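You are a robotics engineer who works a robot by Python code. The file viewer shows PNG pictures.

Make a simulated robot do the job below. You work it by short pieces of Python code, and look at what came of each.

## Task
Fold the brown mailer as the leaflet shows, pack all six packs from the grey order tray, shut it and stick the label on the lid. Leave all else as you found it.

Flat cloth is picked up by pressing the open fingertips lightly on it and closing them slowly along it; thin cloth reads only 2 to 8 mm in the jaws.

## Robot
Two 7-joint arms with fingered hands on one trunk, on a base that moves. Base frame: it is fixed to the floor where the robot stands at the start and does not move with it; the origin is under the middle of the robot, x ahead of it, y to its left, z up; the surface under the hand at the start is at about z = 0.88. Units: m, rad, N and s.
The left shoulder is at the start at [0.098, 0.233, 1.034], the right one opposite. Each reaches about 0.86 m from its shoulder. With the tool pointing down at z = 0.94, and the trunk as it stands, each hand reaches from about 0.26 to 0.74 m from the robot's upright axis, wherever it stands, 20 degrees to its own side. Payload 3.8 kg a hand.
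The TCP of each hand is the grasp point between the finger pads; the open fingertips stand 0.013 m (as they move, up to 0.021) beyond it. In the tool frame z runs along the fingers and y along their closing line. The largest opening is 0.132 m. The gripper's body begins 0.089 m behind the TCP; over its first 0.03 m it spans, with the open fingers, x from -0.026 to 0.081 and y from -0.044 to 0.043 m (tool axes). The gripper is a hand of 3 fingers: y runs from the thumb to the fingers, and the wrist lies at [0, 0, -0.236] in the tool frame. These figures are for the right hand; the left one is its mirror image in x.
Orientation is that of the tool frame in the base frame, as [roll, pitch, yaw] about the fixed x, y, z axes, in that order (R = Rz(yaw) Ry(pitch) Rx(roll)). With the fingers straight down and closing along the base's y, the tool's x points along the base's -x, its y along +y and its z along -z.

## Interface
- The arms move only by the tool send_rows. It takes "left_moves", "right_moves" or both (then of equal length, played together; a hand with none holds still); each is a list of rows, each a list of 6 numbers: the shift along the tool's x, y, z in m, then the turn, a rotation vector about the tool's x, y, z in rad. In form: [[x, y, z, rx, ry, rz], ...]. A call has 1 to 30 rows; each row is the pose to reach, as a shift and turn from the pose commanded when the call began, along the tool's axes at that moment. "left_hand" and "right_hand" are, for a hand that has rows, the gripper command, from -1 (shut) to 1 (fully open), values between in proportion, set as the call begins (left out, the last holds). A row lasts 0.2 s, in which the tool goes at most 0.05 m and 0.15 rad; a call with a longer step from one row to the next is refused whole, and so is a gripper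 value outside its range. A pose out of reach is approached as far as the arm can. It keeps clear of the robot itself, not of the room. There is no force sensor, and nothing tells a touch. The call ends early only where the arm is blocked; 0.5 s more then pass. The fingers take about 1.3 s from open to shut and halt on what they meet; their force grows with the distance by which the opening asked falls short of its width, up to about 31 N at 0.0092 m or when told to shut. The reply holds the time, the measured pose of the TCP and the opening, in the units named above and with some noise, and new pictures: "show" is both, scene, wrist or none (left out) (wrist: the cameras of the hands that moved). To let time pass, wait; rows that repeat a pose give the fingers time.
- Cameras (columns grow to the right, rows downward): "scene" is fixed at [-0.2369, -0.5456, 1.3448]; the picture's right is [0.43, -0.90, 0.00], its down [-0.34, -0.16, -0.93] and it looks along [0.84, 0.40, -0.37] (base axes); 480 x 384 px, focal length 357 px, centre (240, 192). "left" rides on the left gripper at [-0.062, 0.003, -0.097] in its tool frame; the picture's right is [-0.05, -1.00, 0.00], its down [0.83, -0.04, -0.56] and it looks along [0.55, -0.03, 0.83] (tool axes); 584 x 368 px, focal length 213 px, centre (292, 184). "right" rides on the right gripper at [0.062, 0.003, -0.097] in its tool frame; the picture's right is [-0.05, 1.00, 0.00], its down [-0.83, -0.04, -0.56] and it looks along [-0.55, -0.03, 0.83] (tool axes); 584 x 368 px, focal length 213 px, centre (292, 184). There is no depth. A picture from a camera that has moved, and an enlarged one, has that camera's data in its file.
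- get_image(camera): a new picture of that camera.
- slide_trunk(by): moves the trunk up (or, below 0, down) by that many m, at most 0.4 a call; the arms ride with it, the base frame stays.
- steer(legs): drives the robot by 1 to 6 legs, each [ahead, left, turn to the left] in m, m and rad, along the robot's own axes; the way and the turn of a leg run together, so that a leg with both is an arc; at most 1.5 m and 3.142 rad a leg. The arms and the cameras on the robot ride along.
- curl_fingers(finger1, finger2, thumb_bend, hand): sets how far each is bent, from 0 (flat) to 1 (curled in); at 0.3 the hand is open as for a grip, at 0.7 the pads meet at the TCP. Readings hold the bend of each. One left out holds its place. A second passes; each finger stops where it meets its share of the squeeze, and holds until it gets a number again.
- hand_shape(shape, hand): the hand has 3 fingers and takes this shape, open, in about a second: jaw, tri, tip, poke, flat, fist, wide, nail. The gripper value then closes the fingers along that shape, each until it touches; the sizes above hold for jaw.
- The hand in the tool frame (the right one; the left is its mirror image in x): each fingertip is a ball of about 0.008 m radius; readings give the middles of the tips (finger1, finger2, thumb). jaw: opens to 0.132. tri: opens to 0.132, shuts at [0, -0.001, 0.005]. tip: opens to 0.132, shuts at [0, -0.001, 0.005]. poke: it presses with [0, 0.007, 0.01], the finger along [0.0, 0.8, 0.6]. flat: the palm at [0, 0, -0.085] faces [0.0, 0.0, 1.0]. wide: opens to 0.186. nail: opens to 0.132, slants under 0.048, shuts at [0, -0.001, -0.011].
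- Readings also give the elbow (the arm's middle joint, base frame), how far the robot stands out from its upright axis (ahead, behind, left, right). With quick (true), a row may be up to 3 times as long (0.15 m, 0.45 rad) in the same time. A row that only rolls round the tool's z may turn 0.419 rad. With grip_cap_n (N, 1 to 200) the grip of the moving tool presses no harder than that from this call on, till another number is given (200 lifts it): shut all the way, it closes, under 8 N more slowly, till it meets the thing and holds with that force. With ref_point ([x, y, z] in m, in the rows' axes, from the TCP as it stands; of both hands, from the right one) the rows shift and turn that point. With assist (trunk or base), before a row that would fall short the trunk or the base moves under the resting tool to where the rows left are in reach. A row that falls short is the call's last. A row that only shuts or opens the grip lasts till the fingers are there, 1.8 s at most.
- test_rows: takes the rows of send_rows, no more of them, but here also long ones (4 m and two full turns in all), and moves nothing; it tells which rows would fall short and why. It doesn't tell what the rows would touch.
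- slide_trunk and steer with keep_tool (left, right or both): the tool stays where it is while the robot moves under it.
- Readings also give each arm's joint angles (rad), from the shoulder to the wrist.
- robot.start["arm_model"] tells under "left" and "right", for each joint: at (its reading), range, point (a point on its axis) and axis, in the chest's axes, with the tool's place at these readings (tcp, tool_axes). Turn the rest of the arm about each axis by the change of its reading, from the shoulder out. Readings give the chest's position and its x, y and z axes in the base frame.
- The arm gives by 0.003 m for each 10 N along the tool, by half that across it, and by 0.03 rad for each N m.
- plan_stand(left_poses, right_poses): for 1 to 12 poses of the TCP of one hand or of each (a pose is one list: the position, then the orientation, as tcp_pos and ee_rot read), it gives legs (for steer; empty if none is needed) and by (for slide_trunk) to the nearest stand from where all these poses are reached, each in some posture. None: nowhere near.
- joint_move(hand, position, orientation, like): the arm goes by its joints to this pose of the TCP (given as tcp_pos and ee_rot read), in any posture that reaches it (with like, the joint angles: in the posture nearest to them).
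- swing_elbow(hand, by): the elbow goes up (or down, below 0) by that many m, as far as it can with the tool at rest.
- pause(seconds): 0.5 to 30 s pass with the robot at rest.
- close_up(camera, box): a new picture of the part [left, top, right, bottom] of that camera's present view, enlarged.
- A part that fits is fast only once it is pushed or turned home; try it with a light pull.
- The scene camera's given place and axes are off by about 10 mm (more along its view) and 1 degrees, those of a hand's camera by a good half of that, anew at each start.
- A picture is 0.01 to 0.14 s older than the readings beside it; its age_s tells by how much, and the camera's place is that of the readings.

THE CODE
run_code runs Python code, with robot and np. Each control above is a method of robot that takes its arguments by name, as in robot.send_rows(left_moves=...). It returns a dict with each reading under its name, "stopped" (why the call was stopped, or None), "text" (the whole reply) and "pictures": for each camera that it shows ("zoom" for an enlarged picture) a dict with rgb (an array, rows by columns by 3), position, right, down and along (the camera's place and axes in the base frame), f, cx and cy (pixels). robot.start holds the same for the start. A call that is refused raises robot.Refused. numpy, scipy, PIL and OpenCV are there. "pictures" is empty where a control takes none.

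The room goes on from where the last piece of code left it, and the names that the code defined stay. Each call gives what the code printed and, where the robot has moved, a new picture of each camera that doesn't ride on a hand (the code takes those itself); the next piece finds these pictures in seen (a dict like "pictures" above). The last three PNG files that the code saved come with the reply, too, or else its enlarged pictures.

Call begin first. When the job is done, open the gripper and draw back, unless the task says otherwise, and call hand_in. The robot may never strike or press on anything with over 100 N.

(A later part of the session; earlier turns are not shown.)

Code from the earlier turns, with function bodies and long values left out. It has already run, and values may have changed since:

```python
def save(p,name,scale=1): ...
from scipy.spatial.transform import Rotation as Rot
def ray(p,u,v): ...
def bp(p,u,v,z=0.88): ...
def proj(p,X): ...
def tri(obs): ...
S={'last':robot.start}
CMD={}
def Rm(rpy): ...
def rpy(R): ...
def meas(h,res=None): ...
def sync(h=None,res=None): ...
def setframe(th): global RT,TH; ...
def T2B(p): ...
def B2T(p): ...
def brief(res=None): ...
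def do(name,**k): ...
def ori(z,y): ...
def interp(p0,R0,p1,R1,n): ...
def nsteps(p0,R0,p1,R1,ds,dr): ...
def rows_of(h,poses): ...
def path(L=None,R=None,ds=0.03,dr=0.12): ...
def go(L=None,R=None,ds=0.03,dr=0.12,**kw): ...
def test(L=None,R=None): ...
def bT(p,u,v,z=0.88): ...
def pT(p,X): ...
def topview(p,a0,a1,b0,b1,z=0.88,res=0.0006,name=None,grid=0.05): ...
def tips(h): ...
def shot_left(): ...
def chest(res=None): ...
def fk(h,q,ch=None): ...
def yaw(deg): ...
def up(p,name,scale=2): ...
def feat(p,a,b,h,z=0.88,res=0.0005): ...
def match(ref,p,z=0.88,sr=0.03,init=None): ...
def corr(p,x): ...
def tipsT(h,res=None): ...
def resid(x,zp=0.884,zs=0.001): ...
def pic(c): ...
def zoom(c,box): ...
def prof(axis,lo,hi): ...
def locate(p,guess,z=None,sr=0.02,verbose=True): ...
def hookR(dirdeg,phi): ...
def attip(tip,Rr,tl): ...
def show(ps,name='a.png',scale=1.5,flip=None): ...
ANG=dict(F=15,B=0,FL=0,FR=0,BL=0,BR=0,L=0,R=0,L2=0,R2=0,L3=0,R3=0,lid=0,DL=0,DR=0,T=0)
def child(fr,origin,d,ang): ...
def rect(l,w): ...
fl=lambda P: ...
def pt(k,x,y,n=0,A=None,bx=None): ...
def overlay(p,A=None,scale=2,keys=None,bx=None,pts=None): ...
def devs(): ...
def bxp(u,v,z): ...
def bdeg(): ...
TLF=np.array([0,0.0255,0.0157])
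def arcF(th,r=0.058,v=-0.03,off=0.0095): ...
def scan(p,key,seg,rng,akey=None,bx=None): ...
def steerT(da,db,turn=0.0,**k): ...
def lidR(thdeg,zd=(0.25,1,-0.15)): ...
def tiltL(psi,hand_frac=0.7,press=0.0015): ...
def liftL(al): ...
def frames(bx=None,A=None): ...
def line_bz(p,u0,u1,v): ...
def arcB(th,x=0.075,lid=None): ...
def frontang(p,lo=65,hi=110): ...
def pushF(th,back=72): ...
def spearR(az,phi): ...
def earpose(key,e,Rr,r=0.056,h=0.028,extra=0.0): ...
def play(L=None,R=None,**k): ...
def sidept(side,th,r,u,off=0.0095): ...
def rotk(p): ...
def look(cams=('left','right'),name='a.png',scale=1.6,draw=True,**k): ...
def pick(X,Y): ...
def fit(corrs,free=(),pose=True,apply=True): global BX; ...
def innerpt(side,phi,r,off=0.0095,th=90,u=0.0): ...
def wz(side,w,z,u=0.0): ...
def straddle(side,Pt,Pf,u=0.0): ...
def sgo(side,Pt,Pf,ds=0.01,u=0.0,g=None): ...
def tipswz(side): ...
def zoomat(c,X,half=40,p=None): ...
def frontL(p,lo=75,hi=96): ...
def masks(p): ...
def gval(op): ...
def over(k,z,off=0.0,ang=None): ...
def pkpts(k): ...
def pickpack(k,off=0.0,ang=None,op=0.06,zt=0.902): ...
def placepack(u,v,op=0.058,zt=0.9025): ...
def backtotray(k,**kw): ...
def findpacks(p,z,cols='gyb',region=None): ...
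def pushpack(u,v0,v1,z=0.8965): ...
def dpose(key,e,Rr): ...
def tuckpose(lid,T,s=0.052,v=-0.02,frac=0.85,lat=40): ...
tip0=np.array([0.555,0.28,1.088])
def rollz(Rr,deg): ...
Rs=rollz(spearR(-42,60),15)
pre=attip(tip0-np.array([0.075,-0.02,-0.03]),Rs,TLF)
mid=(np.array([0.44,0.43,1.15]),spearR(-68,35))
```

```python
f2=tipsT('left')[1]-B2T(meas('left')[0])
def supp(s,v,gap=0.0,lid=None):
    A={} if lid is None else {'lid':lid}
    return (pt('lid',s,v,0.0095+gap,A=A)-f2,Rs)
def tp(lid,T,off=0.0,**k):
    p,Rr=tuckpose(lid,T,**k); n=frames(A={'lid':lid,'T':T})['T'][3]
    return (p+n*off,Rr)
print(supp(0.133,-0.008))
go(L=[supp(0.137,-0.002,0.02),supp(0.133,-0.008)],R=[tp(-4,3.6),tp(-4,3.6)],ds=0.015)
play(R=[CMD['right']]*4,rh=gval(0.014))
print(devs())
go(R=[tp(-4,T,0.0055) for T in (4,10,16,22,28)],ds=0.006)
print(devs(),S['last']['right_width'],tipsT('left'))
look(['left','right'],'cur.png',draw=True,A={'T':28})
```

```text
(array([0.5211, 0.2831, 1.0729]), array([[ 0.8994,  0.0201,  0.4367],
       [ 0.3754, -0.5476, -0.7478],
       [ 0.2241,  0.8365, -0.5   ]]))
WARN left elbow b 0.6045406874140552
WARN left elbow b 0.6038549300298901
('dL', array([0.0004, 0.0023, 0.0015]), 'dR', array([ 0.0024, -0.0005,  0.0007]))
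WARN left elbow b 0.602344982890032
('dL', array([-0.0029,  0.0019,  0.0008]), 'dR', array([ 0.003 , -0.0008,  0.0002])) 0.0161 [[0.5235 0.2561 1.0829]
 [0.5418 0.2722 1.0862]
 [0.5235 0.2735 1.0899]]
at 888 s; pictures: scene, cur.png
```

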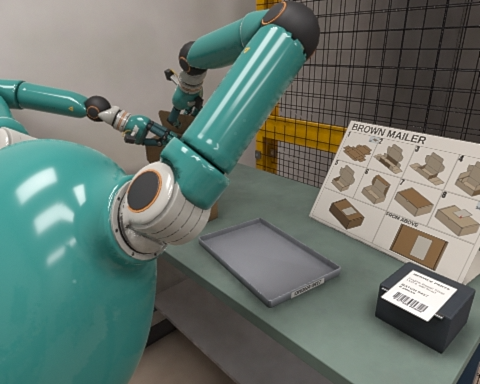

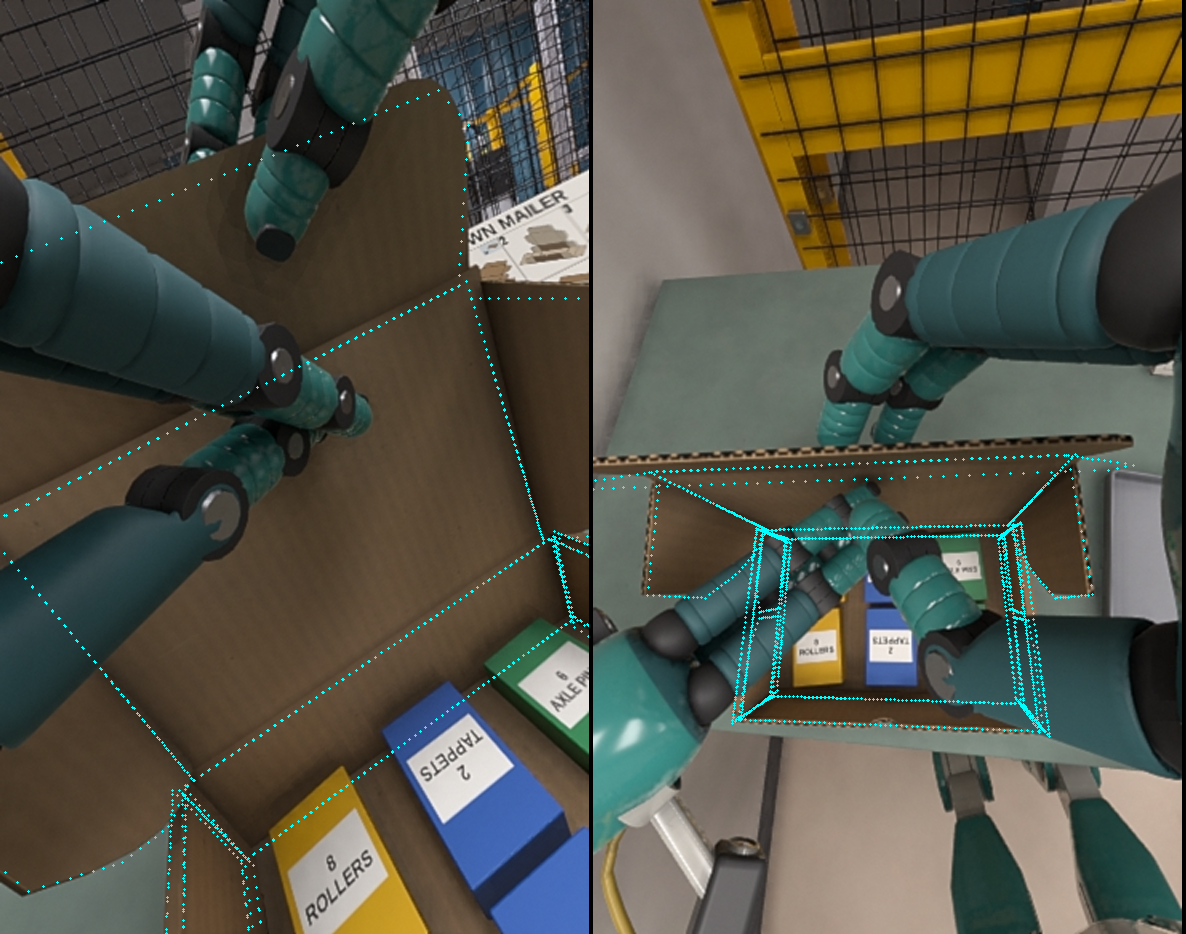

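```python
go(R=[tp(-4,T,0.0055) for T in (34,40,46,52)],L=[supp(0.130,-0.008),supp(0.127,-0.008),supp(0.124,-0.008),supp(0.121,-0.008)],ds=0.006)
print(devs(),S['last']['right_width'],tipsT('left'));brief()
look(['left','right'],'cur.png',draw=True,A={'T':52})
```

```text
NOTE ['left hand out of reach, approached as far as the arm can: row 1 (row 1: joint 1, 7 at its end (1 is at the shoulder); short by 0.004 m and 0.017 rad)']
dev left [-0.0015  0.0014  0.0133] 0.028
dev right [0.0154 0.0008 0.0151] 0.263
WARN left elbow b 0.6033736189662795
resynced
('dL', array([0., 0., 0.]), 'dR', array([0., 0., 0.])) 0.0138 [[0.5241 0.2556 1.0836]
 [0.5419 0.272  1.087 ]
 [0.5242 0.2724 1.0902]]
l T [0.5189 0.2845 1.0743] z [ 0.65 -0.58 -0.49] y [ 0.19 -0.51  0.84] w 0.0 elb [0.133 0.603 1.242] q [2.971, 1.792, -2.466, 2.396, -1.405, 0.321, 3.018]
r T [0.5265 0.2551 1.154 ] z [ 0.32  0.65 -0.69] y [0.89 0.03 0.44] w 0.0138 elb [ 0.434 -0.195  1.367] q [2.808, 0.942, -1.801, 1.974, 1.792, -0.646, 1.707]
at 889 s; pictures: scene, cur.png
```

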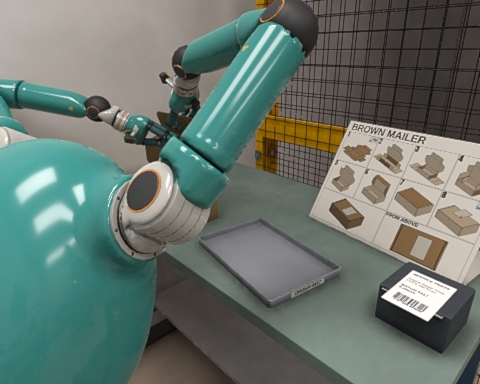

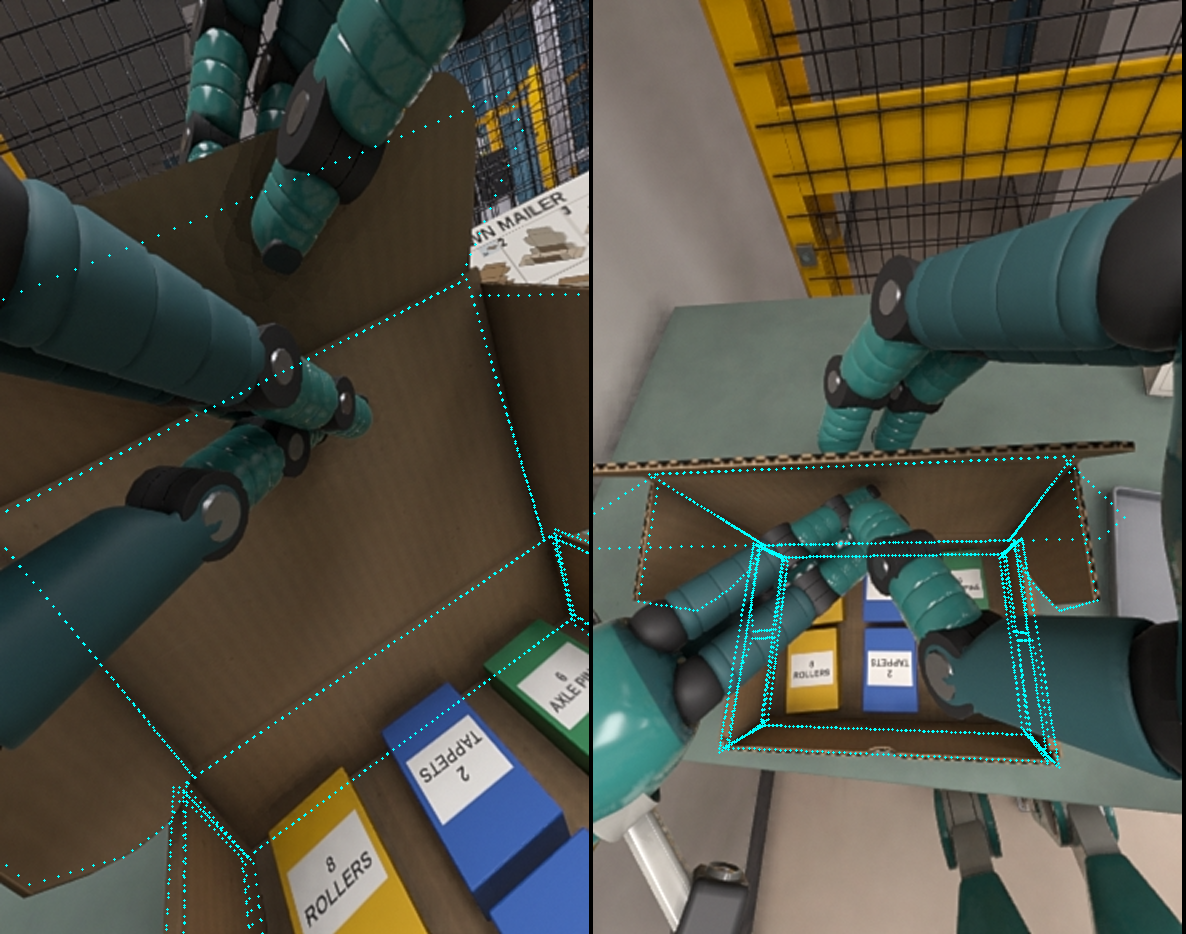

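```python
print(S['last']['text'])
for h in ('left','right'):
    print(h,B2T(fk(h,S['last'][h+'_joint angles'])[2][1]),robot.start['arm_model'][h]['range'])
print(test(R=[tp(-4,T,0.0055) for T in (40,52,65,80,100)]))
```

```text
t: 889.2
left_tcp_pos: [0.5844, 0.0929, 1.0743]
left_ee_rot: [2.103, -0.226, 0.37]
left_width: 0.0
left_shape: flat
left_bend: [0.55, 0.57, 0.16]
left_fingertips: [[-0.0125, 0.0235, 0.0155], [0.0118, 0.0213, 0.0159], [-0.0002, 0.0205, 0.0026]]
left_joint angles: [2.971, 1.792, -2.466, 2.396, -1.405, 0.321, 3.018]
left_elbow: [0.3284, 0.5233, 1.242]
left hand out of reach, approached as far as the arm can: row 1 (row 1: joint 1, 7 at its end (1 is at the shoulder); short by 0.004 m and 0.017 rad)
right_tcp_pos: [0.5817, 0.0627, 1.154]
right_ee_rot: [2.567, -0.612, 1.622]
right_width: 0.0138
right_shape: jaw
right_bend: [0.65, 0.66, 0.65]
right_fingertips: [[0.0124, 0.0151, 0.0054], [-0.0124, 0.0154, 0.0066], [-0.0003, -0.0154, 0.0041]]
right_joint angles: [2.808, 0.942, -1.801, 1.974, 1.792, -0.646, 1.707]
right_elbow: [0.3423, -0.33, 1.3671]
left joints allow a turn about the tool's z of: [5.934, 0.0]
right joints allow a turn about the tool's z of: [1.396, -4.712]
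trunk travel left (down, up): [-0.405, 0.077]
robot x, y, heading: [0.1113, 0.0215, -0.138]
stands out: [0.496, 0.28, 0.601, 0.382]
chest position: [0.1434, 0.0191, 1.1074]
chest axes: [[0.9118, -0.1252, -0.3911], [0.136, 0.9907, -0.0002], [0.3875, -0.053, 0.9204]]
left [0.117  0.2999 1.1337] [[-1.15192, 2.96706], [-0.40143, 2.56563], [-2.56563, 2.56563], [0.03491, 2.51327], [-2.86234, 2.86234], [-2.00713, 2.00713], [-3.00197, 3.00197]]
right [ 0.2147 -0.1518  1.1319] [[-1.15192, 2.96706], [-0.40143, 2.56563], [-2.56563, 2.56563], [0.03491, 2.51327], [-2.86234, 2.86234], [-2.00713, 2.00713], [-3.00197, 3.00197]]
every row is in reach
right fingertips at the last pose, as now bent (base frame): [[0.558, 0.082, 1.107], [0.567, 0.06, 1.105], [0.557, 0.072, 1.076]]
at 889 s; pictures: scene
```

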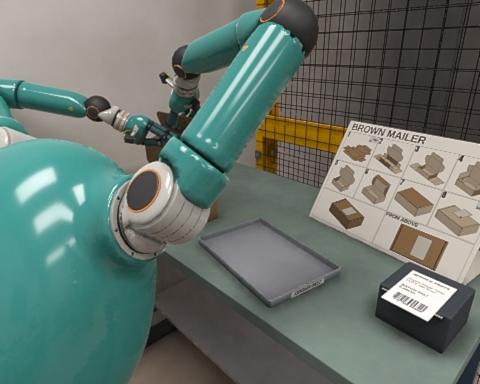

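```python
res=do('slide_trunk',by=0.07,keep_tool='both'); sync(); brief(); print(res['trunk travel left (down, up)'],res.get('stopped'))
print(test(R=[tp(-4,T,0.0055) for T in (40,52,65,80,100)]))
look(['left','right'],'cur.png',draw=True,A={'T':30})
```

```text
l T [0.5191 0.2848 1.0738] z [ 0.65 -0.58 -0.5 ] y [ 0.19 -0.51  0.84] w 0.0 elb [0.133 0.603 1.242] q [2.969, 1.792, -2.464, 2.396, -1.401, 0.323, 3.012]
r T [0.5263 0.2552 1.1535] z [ 0.32  0.66 -0.69] y [0.89 0.03 0.44] w 0.0145 elb [ 0.434 -0.195  1.367] q [2.808, 0.942, -1.801, 1.976, 1.791, -0.644, 1.709]
[-0.405, 0.076] None
every row is in reach
right fingertips at the last pose, as now bent (base frame): [[0.559, 0.081, 1.108], [0.568, 0.059, 1.106], [0.558, 0.071, 1.076]]
at 891 s; pictures: scene, cur.png
```

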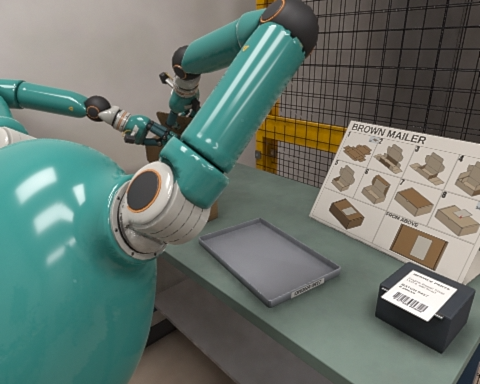

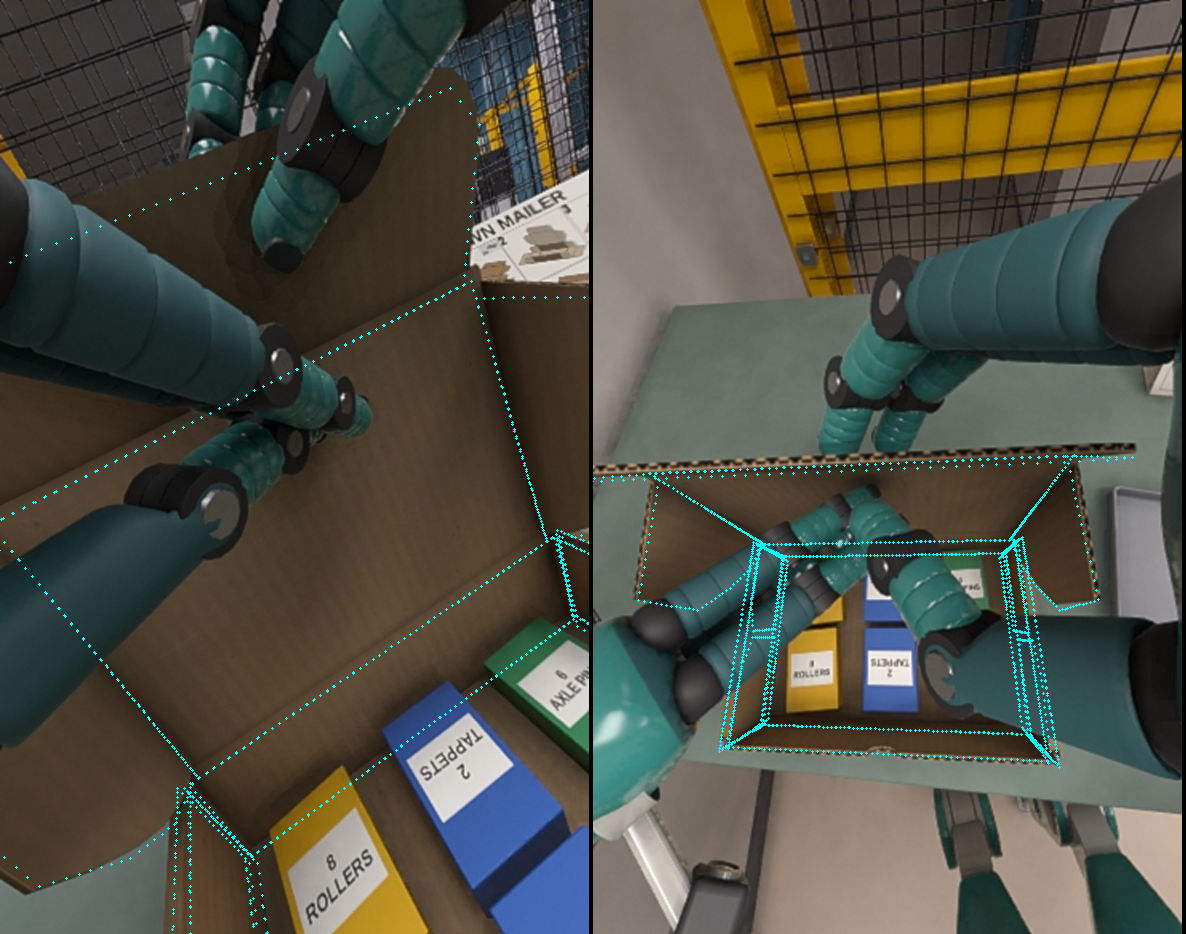

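```python
print(S['last']['text'].split('\n')[-3:])
go(R=[tp(-4,T,0.0055) for T in (36,41,46,51)],ds=0.006)
print(devs(),S['last']['right_width'],tipsT('left'));brief();print(S['last']['trunk travel left (down, up)'])
look(['left','right'],'cur.png',draw=True,A={'T':48})
```

```text
['stands out: [0.496, 0.28, 0.601, 0.382]', 'chest position: [0.1436, 0.0191, 1.1073]', 'chest axes: [[0.9117, -0.1252, -0.3914], [0.136, 0.9907, -0.0002], [0.3878, -0.053, 0.9202]]']
WARN left elbow b 0.6020439933362238
('dL', array([-0.0004,  0.0003,  0.0001]), 'dR', array([-0.0005,  0.0002,  0.0018])) 0.0149 [[0.5239 0.2562 1.0831]
 [0.5415 0.2731 1.088 ]
 [0.5246 0.2735 1.0905]]
l T [0.5186 0.2851 1.0739] z [ 0.65 -0.58 -0.5 ] y [ 0.19 -0.51  0.84] w 0.0 elb [0.136 0.602 1.245] q [2.969, 1.789, -2.464, 2.393, -1.398, 0.321, 3.012]
r T [0.5112 0.2545 1.1415] z [ 0.48  0.66 -0.57] y [0.76 0.02 0.66] w 0.0149 elb [ 0.452 -0.185  1.353] q [2.719, 0.925, -1.665, 2.171, 1.243, -0.834, 2.087]
[-0.405, 0.076]
at 892 s; pictures: scene, cur.png
```

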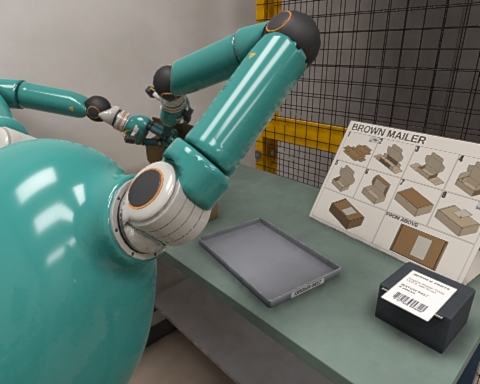

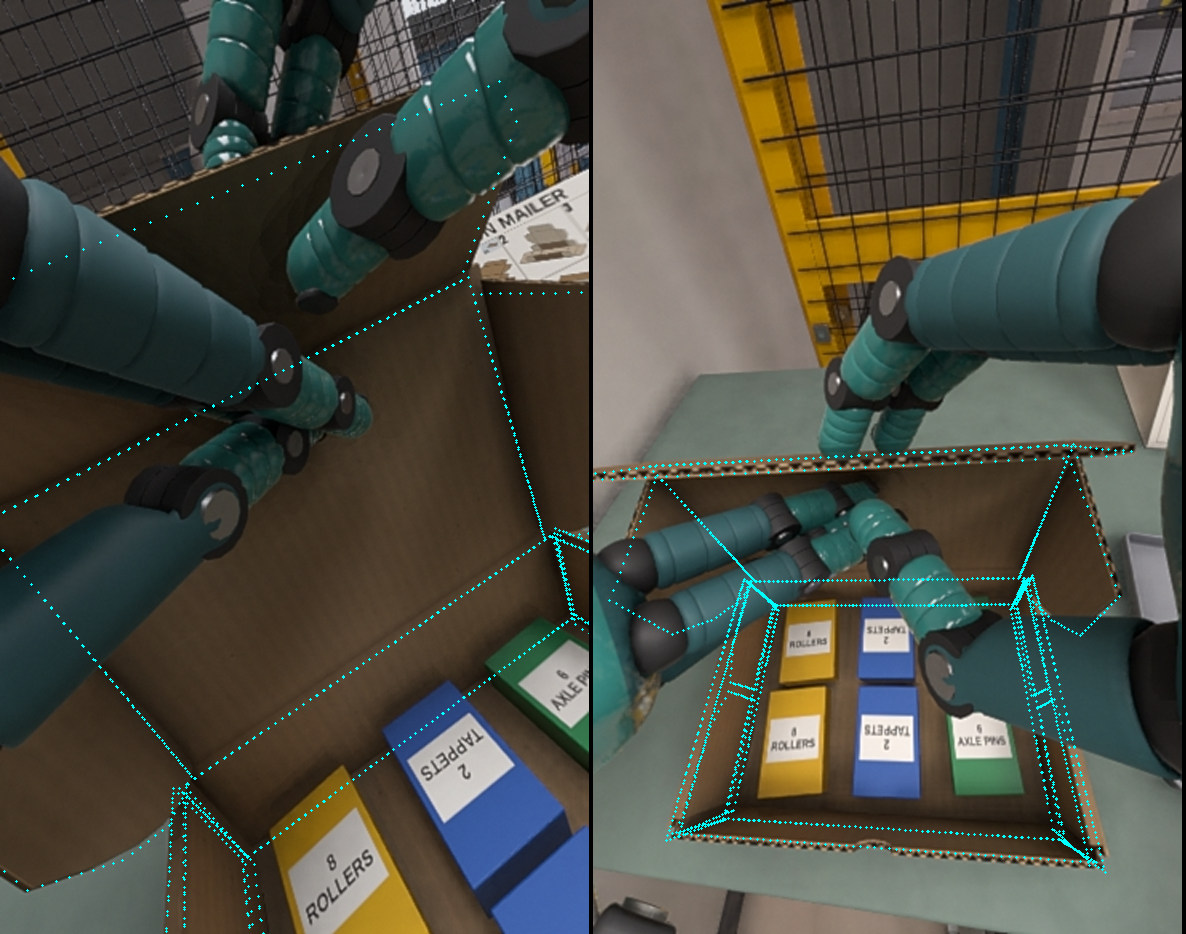

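```python
DZ=np.array([0,0,0.002])
def tq(lid,T,**k):
    p,Rr=tuckpose(lid,T,**k); return (p+DZ,Rr)
play(R=[CMD['right']]*4,rh=-1)
go(R=[tq(-4,49)],ds=0.003)
print(devs(),S['last']['right_width'])
pl=B2T(CMD['left'][0]); R1=rollz(spearR(-55,50),15)
w=[(pl+np.array([-0.03,0.02,0.02]),rollz(spearR(-46,58),18)),(pl+np.array([-0.07,0.07,0.06]),R1),(np.array([0.44,0.44,1.15]),spearR(-75,30)),(np.array([0.44,0.49,1.13]),spearR(-90,12))]
print(test(L=w))
```

```text
WARN left elbow b 0.6020439933362238
WARN left elbow b 0.6026705112811362
('dL', array([-0.0001,  0.0002, -0.0001]), 'dR', array([ 0.0004, -0.0003, -0.0012])) 0.0069
every row is in reach
left fingertips at the last pose, as now bent (base frame): [[0.562, 0.292, 1.119], [0.585, 0.285, 1.119], [0.575, 0.293, 1.133]]
at 895 s; pictures: scene
```

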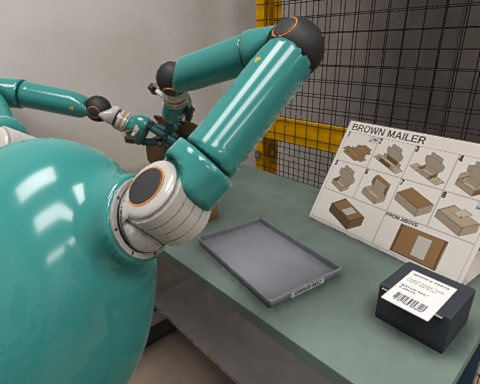

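```python
w[0]=(pl+np.array([-0.028,0.028,0.014]),rollz(spearR(-46,58),18))
go(L=w,ds=0.02); brief(); print(devs())
res=do('slide_trunk',by=0.07,keep_tool='both'); brief(); print(res['trunk travel left (down, up)'],res.get('stopped'),devs())
look(['left','right'],'cur.png',draw=True,A={'T':49})
```

```text
l T [0.4416 0.4913 1.1301] z [ 0.   -0.21 -0.98] y [ 0.04 -0.98  0.21] w 0.0 elb [0.166 0.595 1.254] q [2.618, 1.703, -1.759, 1.662, -0.937, 1.829, 1.965]
r T [0.5157 0.2534 1.1464] z [ 0.46  0.66 -0.59] y [0.77 0.02 0.63] w 0.0066 elb [ 0.459 -0.19   1.341] q [2.665, 0.939, -1.587, 2.14, 1.309, -0.873, 2.012]
('dL', array([0.0016, 0.0013, 0.0001]), 'dR', array([-0.0011, -0.0011, -0.0008]))
l T [0.4425 0.4908 1.1293] z [ 0.   -0.21 -0.98] y [ 0.04 -0.98  0.21] w 0.0 elb [0.144 0.582 1.341] q [2.26, 1.573, -1.922, 1.646, -0.93, 1.553, 1.834]
r T [0.516  0.2534 1.1464] z [ 0.46  0.66 -0.59] y [0.78 0.02 0.63] w 0.0065 elb [ 0.437 -0.179  1.396] q [2.314, 0.822, -1.716, 2.11, 1.023, -0.731, 2.169]
[-0.475, 0.006] None ('dL', array([ 0.0025,  0.0008, -0.0007]), 'dR', array([-0.0007, -0.0011, -0.0008]))
at 901 s; pictures: scene, cur.png
```

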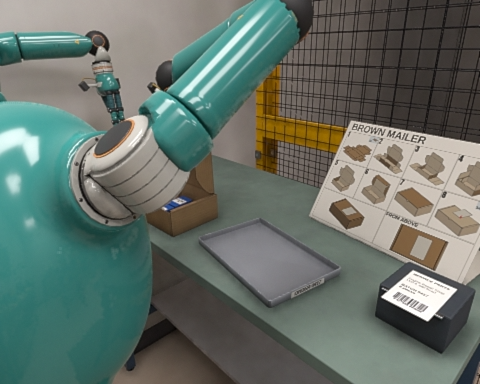

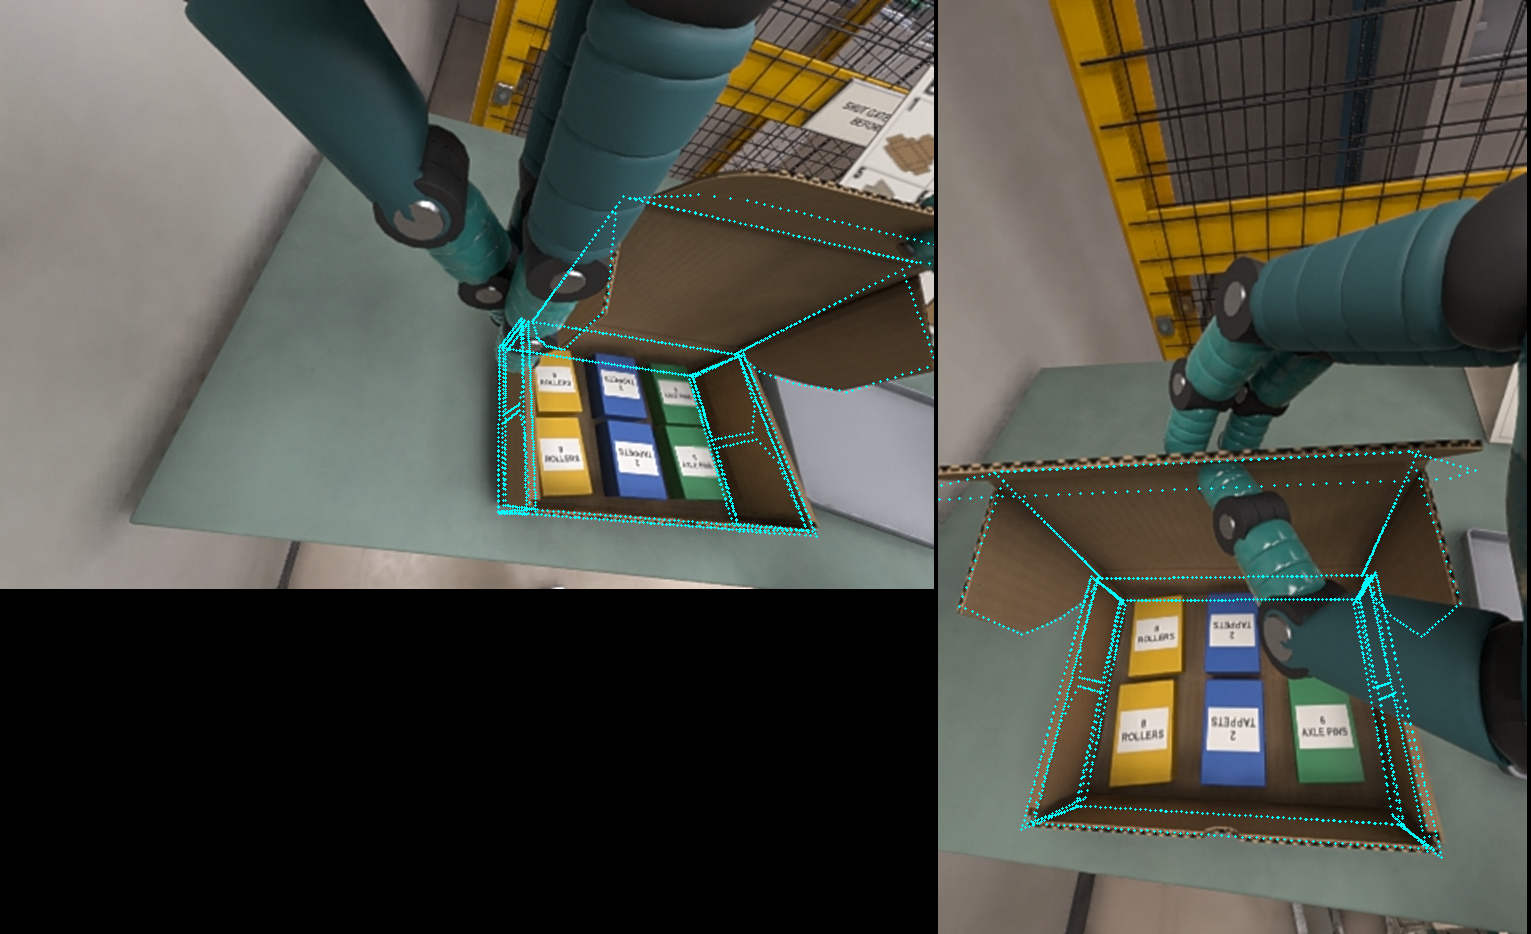

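```python
for seg in [(55,61,67),(73,79,85)]:
    go(R=[tq(-4,T) for T in seg],ds=0.006); print(devs()[2:],S['last']['right_width'],S['last']['right_joint angles'])
    if np.linalg.norm(devs()[3])>0.007: break
look(['left','right'],'cur.png',draw=True,A={'T':seg[-1]-4})
```

```text
('dR', array([-0.0014,  0.0002,  0.0027])) 0.0066 [2.243, 0.731, -1.726, 2.244, 0.606, -1.018, 2.363]
('dR', array([-0.0024,  0.0009,  0.0009])) 0.0068 [2.201, 0.597, -1.817, 2.307, 0.307, -1.321, 2.419]
at 903 s; pictures: scene, cur.png
```

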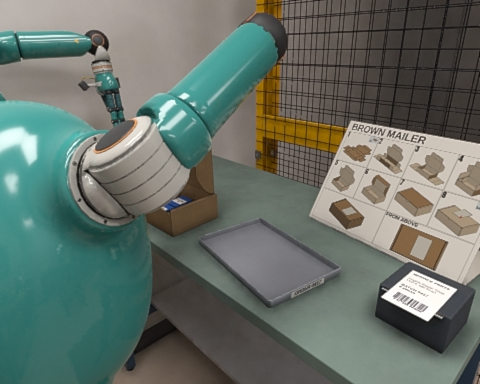

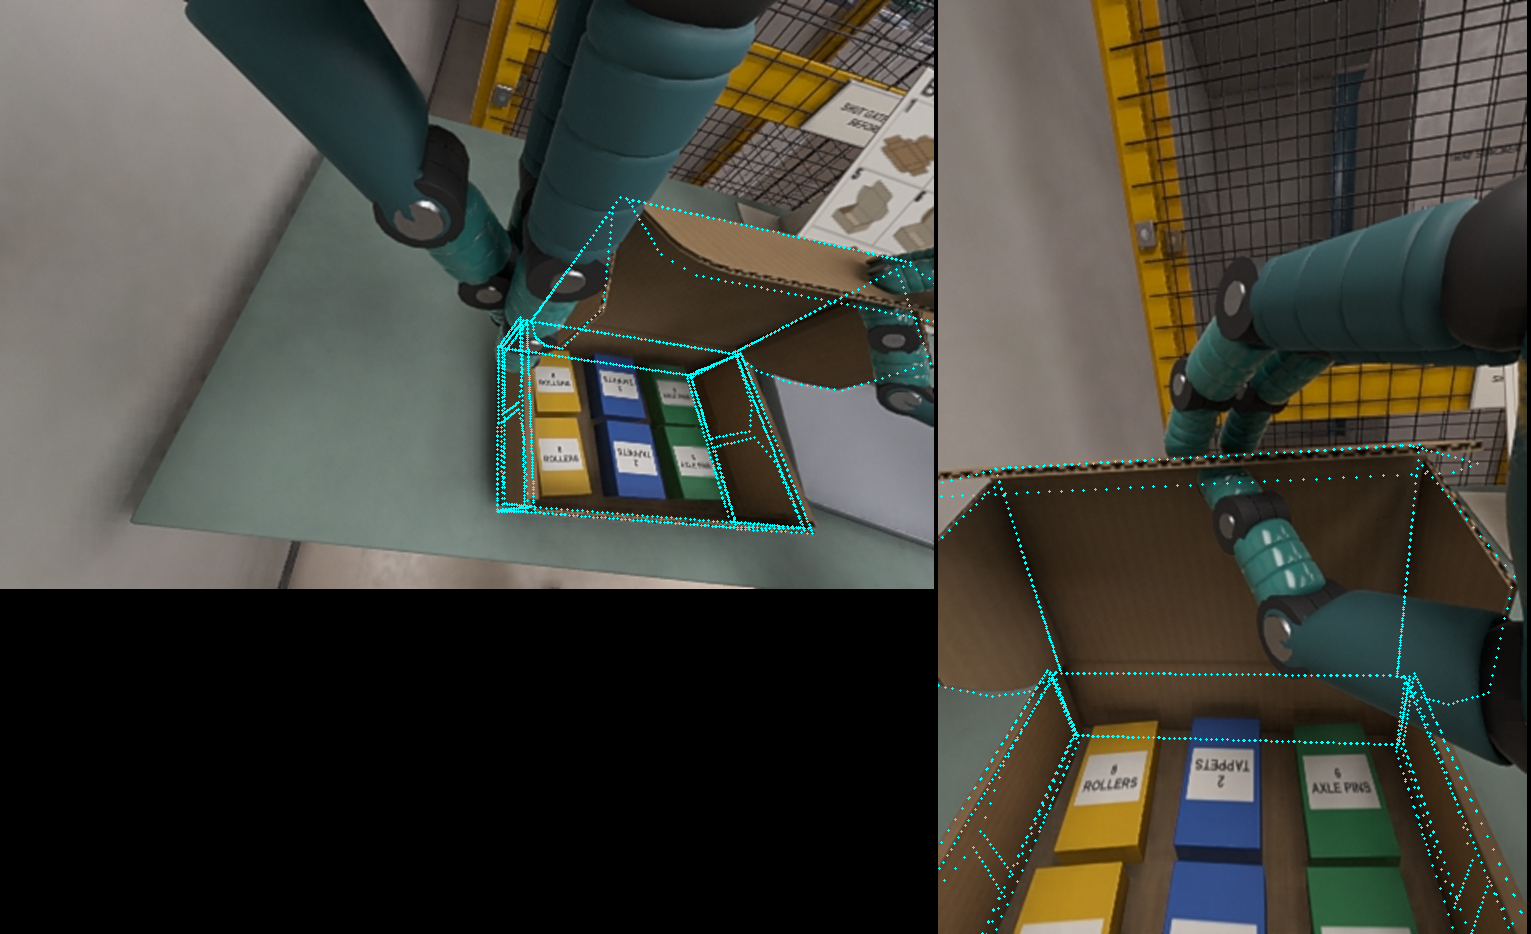

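```python
go(R=[tq(-4,T) for T in (91,97,102,106)],ds=0.006); print(devs()[2:],S['last']['right_width'],S['last']['right_joint angles'])
look(['left','right'],'cur0.png',draw=True,A={'T':98})
go(R=[tq(-4,T) for T in (98,90,82,74,68)],ds=0.008); print(devs()[2:],S['last']['right_width'],S['last']['right_joint angles'])
look(['left','right'],'cur.png',draw=True,A={'T':62})
```

```text
NOTE ["right hand out of reach, approached as far as the arm can: row 3 (row 3: the arm would meet the robot's body; short by 0.004 m and 0.052 rad)"]
dev right [-0.0036  0.0009  0.0092] 0.11
resynced
('dR', array([0., 0., 0.])) 0.0067 [2.164, 0.48, -1.922, 2.302, 0.115, -1.532, 2.416]
('dR', array([ 0.0011, -0.0001, -0.0025])) 0.0067 [2.265, 0.724, -1.749, 2.241, 0.611, -1.012, 2.361]
at 905 s; pictures: scene, cur0.png, cur.png
```

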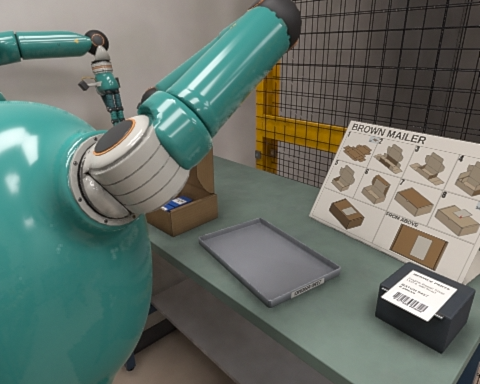

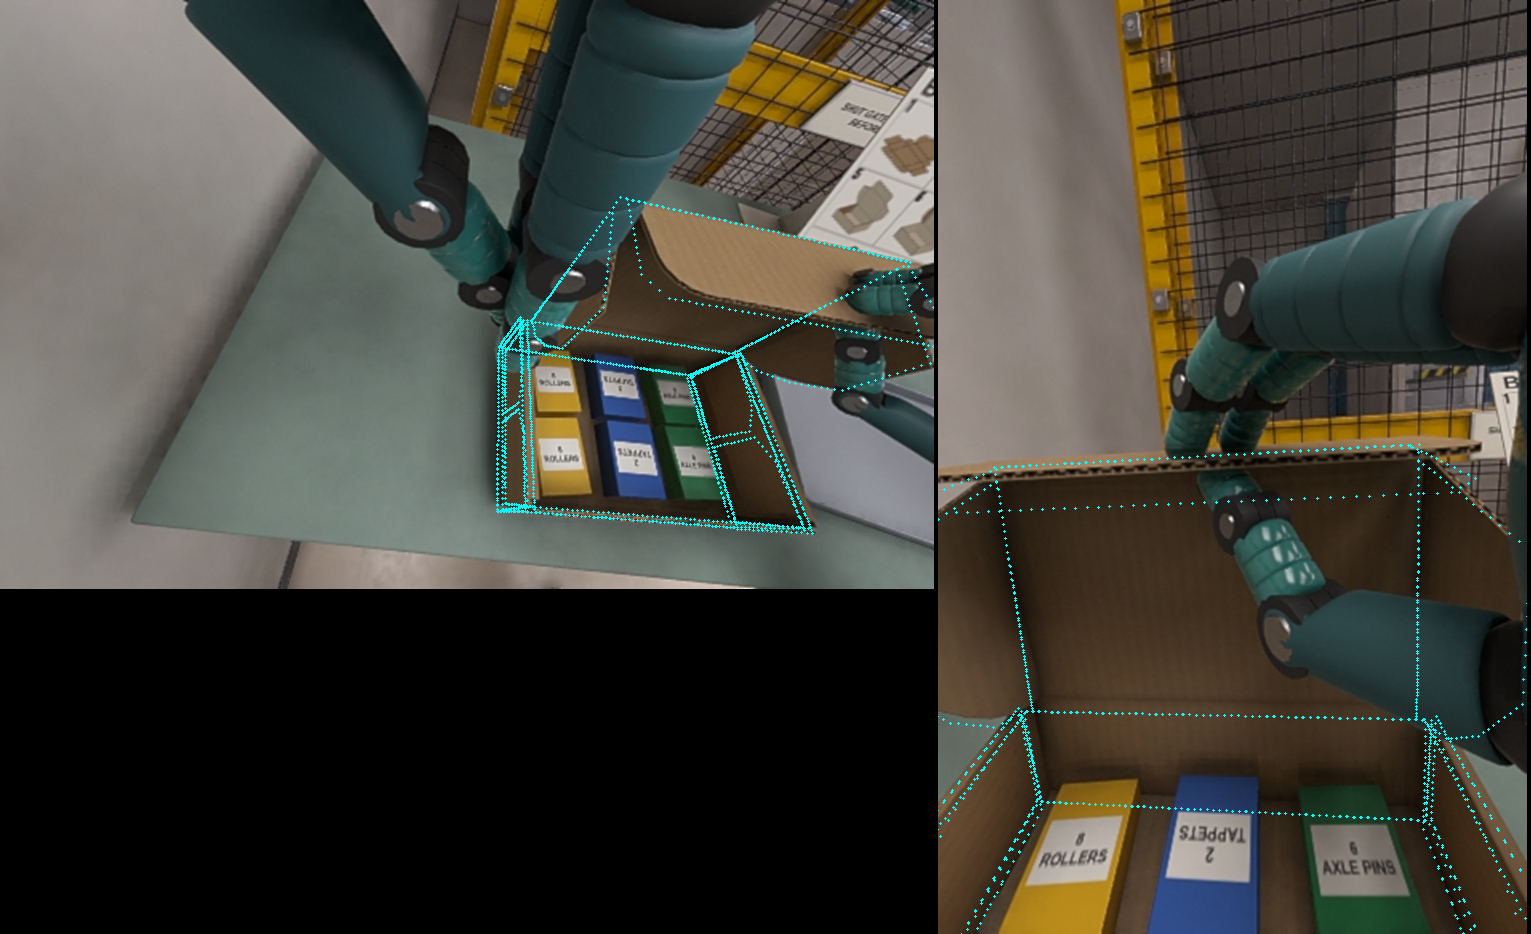

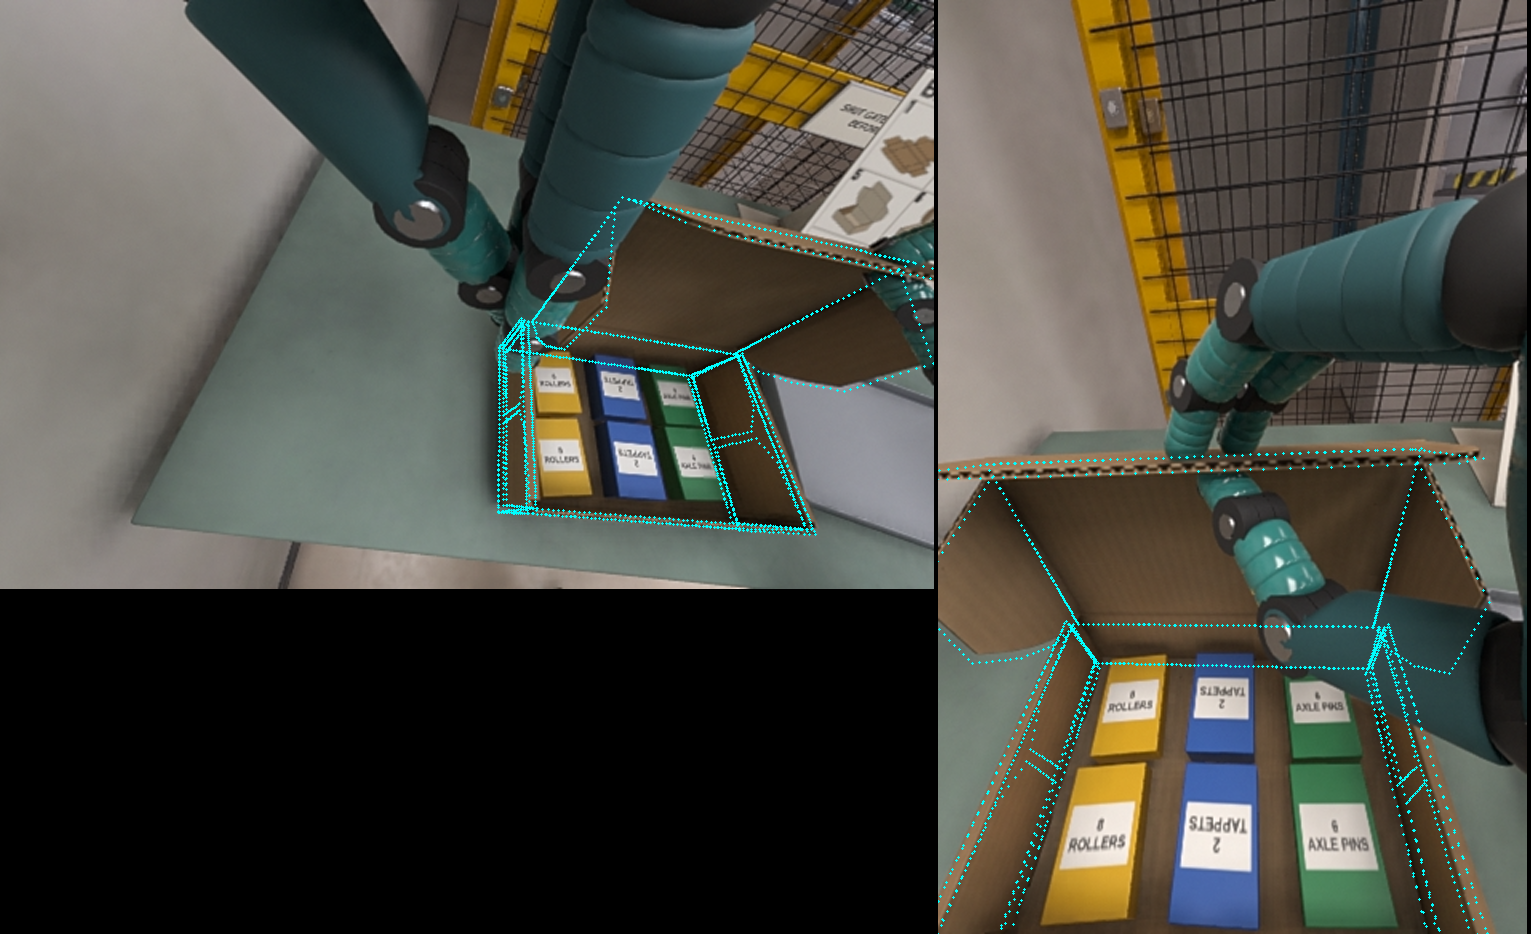

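```python
ANG['T']=62
Rs=rollz(spearR(-45,52),15)
def dp(key,e,Rr,r=0.043,h=0.088,extra=0): return earpose(key,e,Rr,r=r,h=h,extra=extra)
w=[(np.array([0.46,0.47,1.09]),spearR(-70,30)),dp('DL',80,Rs,extra=0.012)]
print(w[1][0]); print(test(L=w+[dp('DL',e,Rs) for e in (84,110,138)]))
```

```text
[0.4938 0.4515 1.0337]
every row is in reach
left fingertips at the last pose, as now bent (base frame): [[0.596, 0.171, 1.039], [0.618, 0.179, 1.043], [0.602, 0.186, 1.049]]
at 905 s; pictures: scene
```

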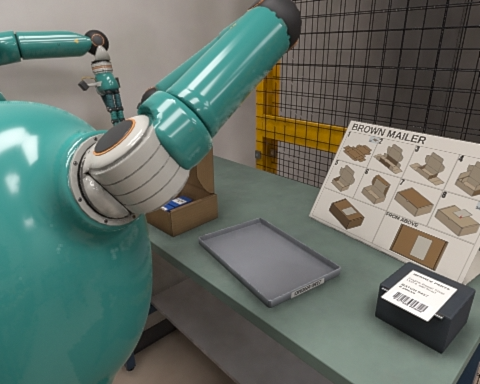

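```python
for x in w:
    go(L=[x]); eb=B2T(S['last']['left_elbow']); print(eb,S['last']['trunk travel left (down, up)'])
    if eb[1]>0.612: break
brief(); print(tipsT('left'))
look(['left','right'],'cur.png',draw=True)
```

```text
[0.1183 0.5969 1.3152] [-0.475, 0.006]
WARN left elbow b 0.6102556876549797
[0.0835 0.6103 1.2865] [-0.475, 0.006]
l T [0.4968 0.453  1.0328] z [ 0.58 -0.54 -0.62] y [ 0.26 -0.59  0.76] w 0.0 elb [0.083 0.61  1.286] q [1.847, 1.803, -1.96, 1.95, -0.49, 0.545, 1.716]
r T [0.5073 0.254  1.13  ] z [ 0.6   0.66 -0.45] y [0.58 0.03 0.82] w 0.0065 elb [ 0.45  -0.151  1.379] q [2.265, 0.724, -1.749, 2.239, 0.613, -1.011, 2.361]
[[0.5023 0.4232 1.0386]
 [0.5207 0.4393 1.0431]
 [0.5041 0.4397 1.0475]]
at 908 s; pictures: scene, cur.png
```

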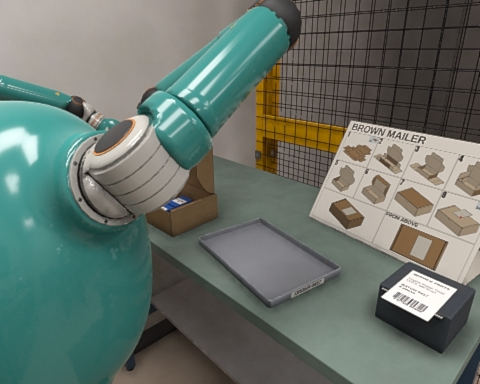

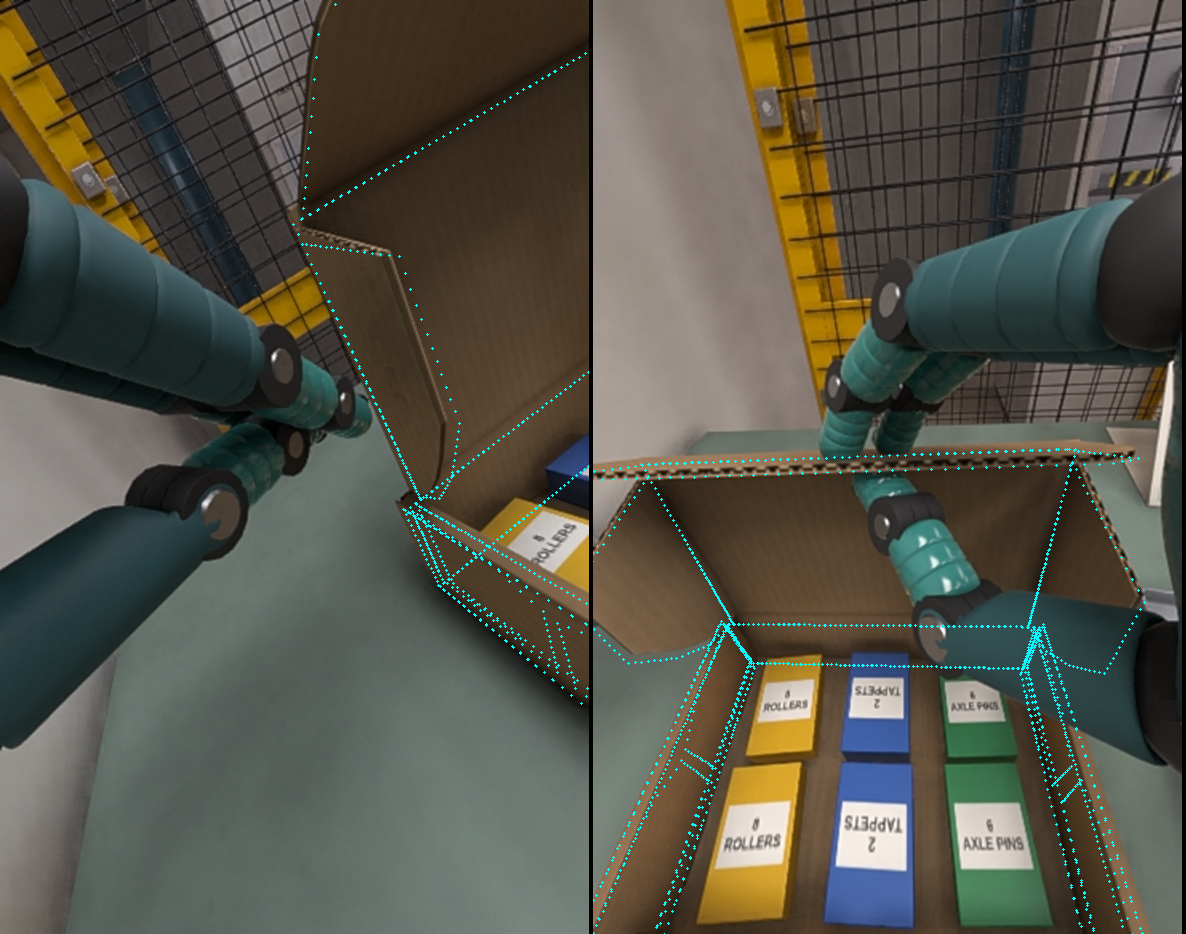

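```python
w0=w[1]
go(L=[dp('DL',e,Rs) for e in (82,92,102,112,122,131,138)],ds=0.008); print(devs())
look(['left','right'],'cur0.png',draw=True,A={'DL':138})
do('pause',seconds=1.0)
go(L=[dp('DL',e,Rs) for e in (128,115,100,85)]+[w0],ds=0.012); print(devs())
look(['left','right'],'cur.png',draw=True,A={'DL':90})
```

```text
WARN left elbow b 0.6073907919849276
('dL', array([-0.0012,  0.0024, -0.0006]), 'dR', array([ 0.0011, -0.0001, -0.0023]))
WARN left elbow b 0.6116062578541726
('dL', array([0.0026, 0.001 , 0.0003]), 'dR', array([ 0.0011, -0.0002, -0.0024]))
at 913 s; pictures: scene, cur0.png, cur.png
```

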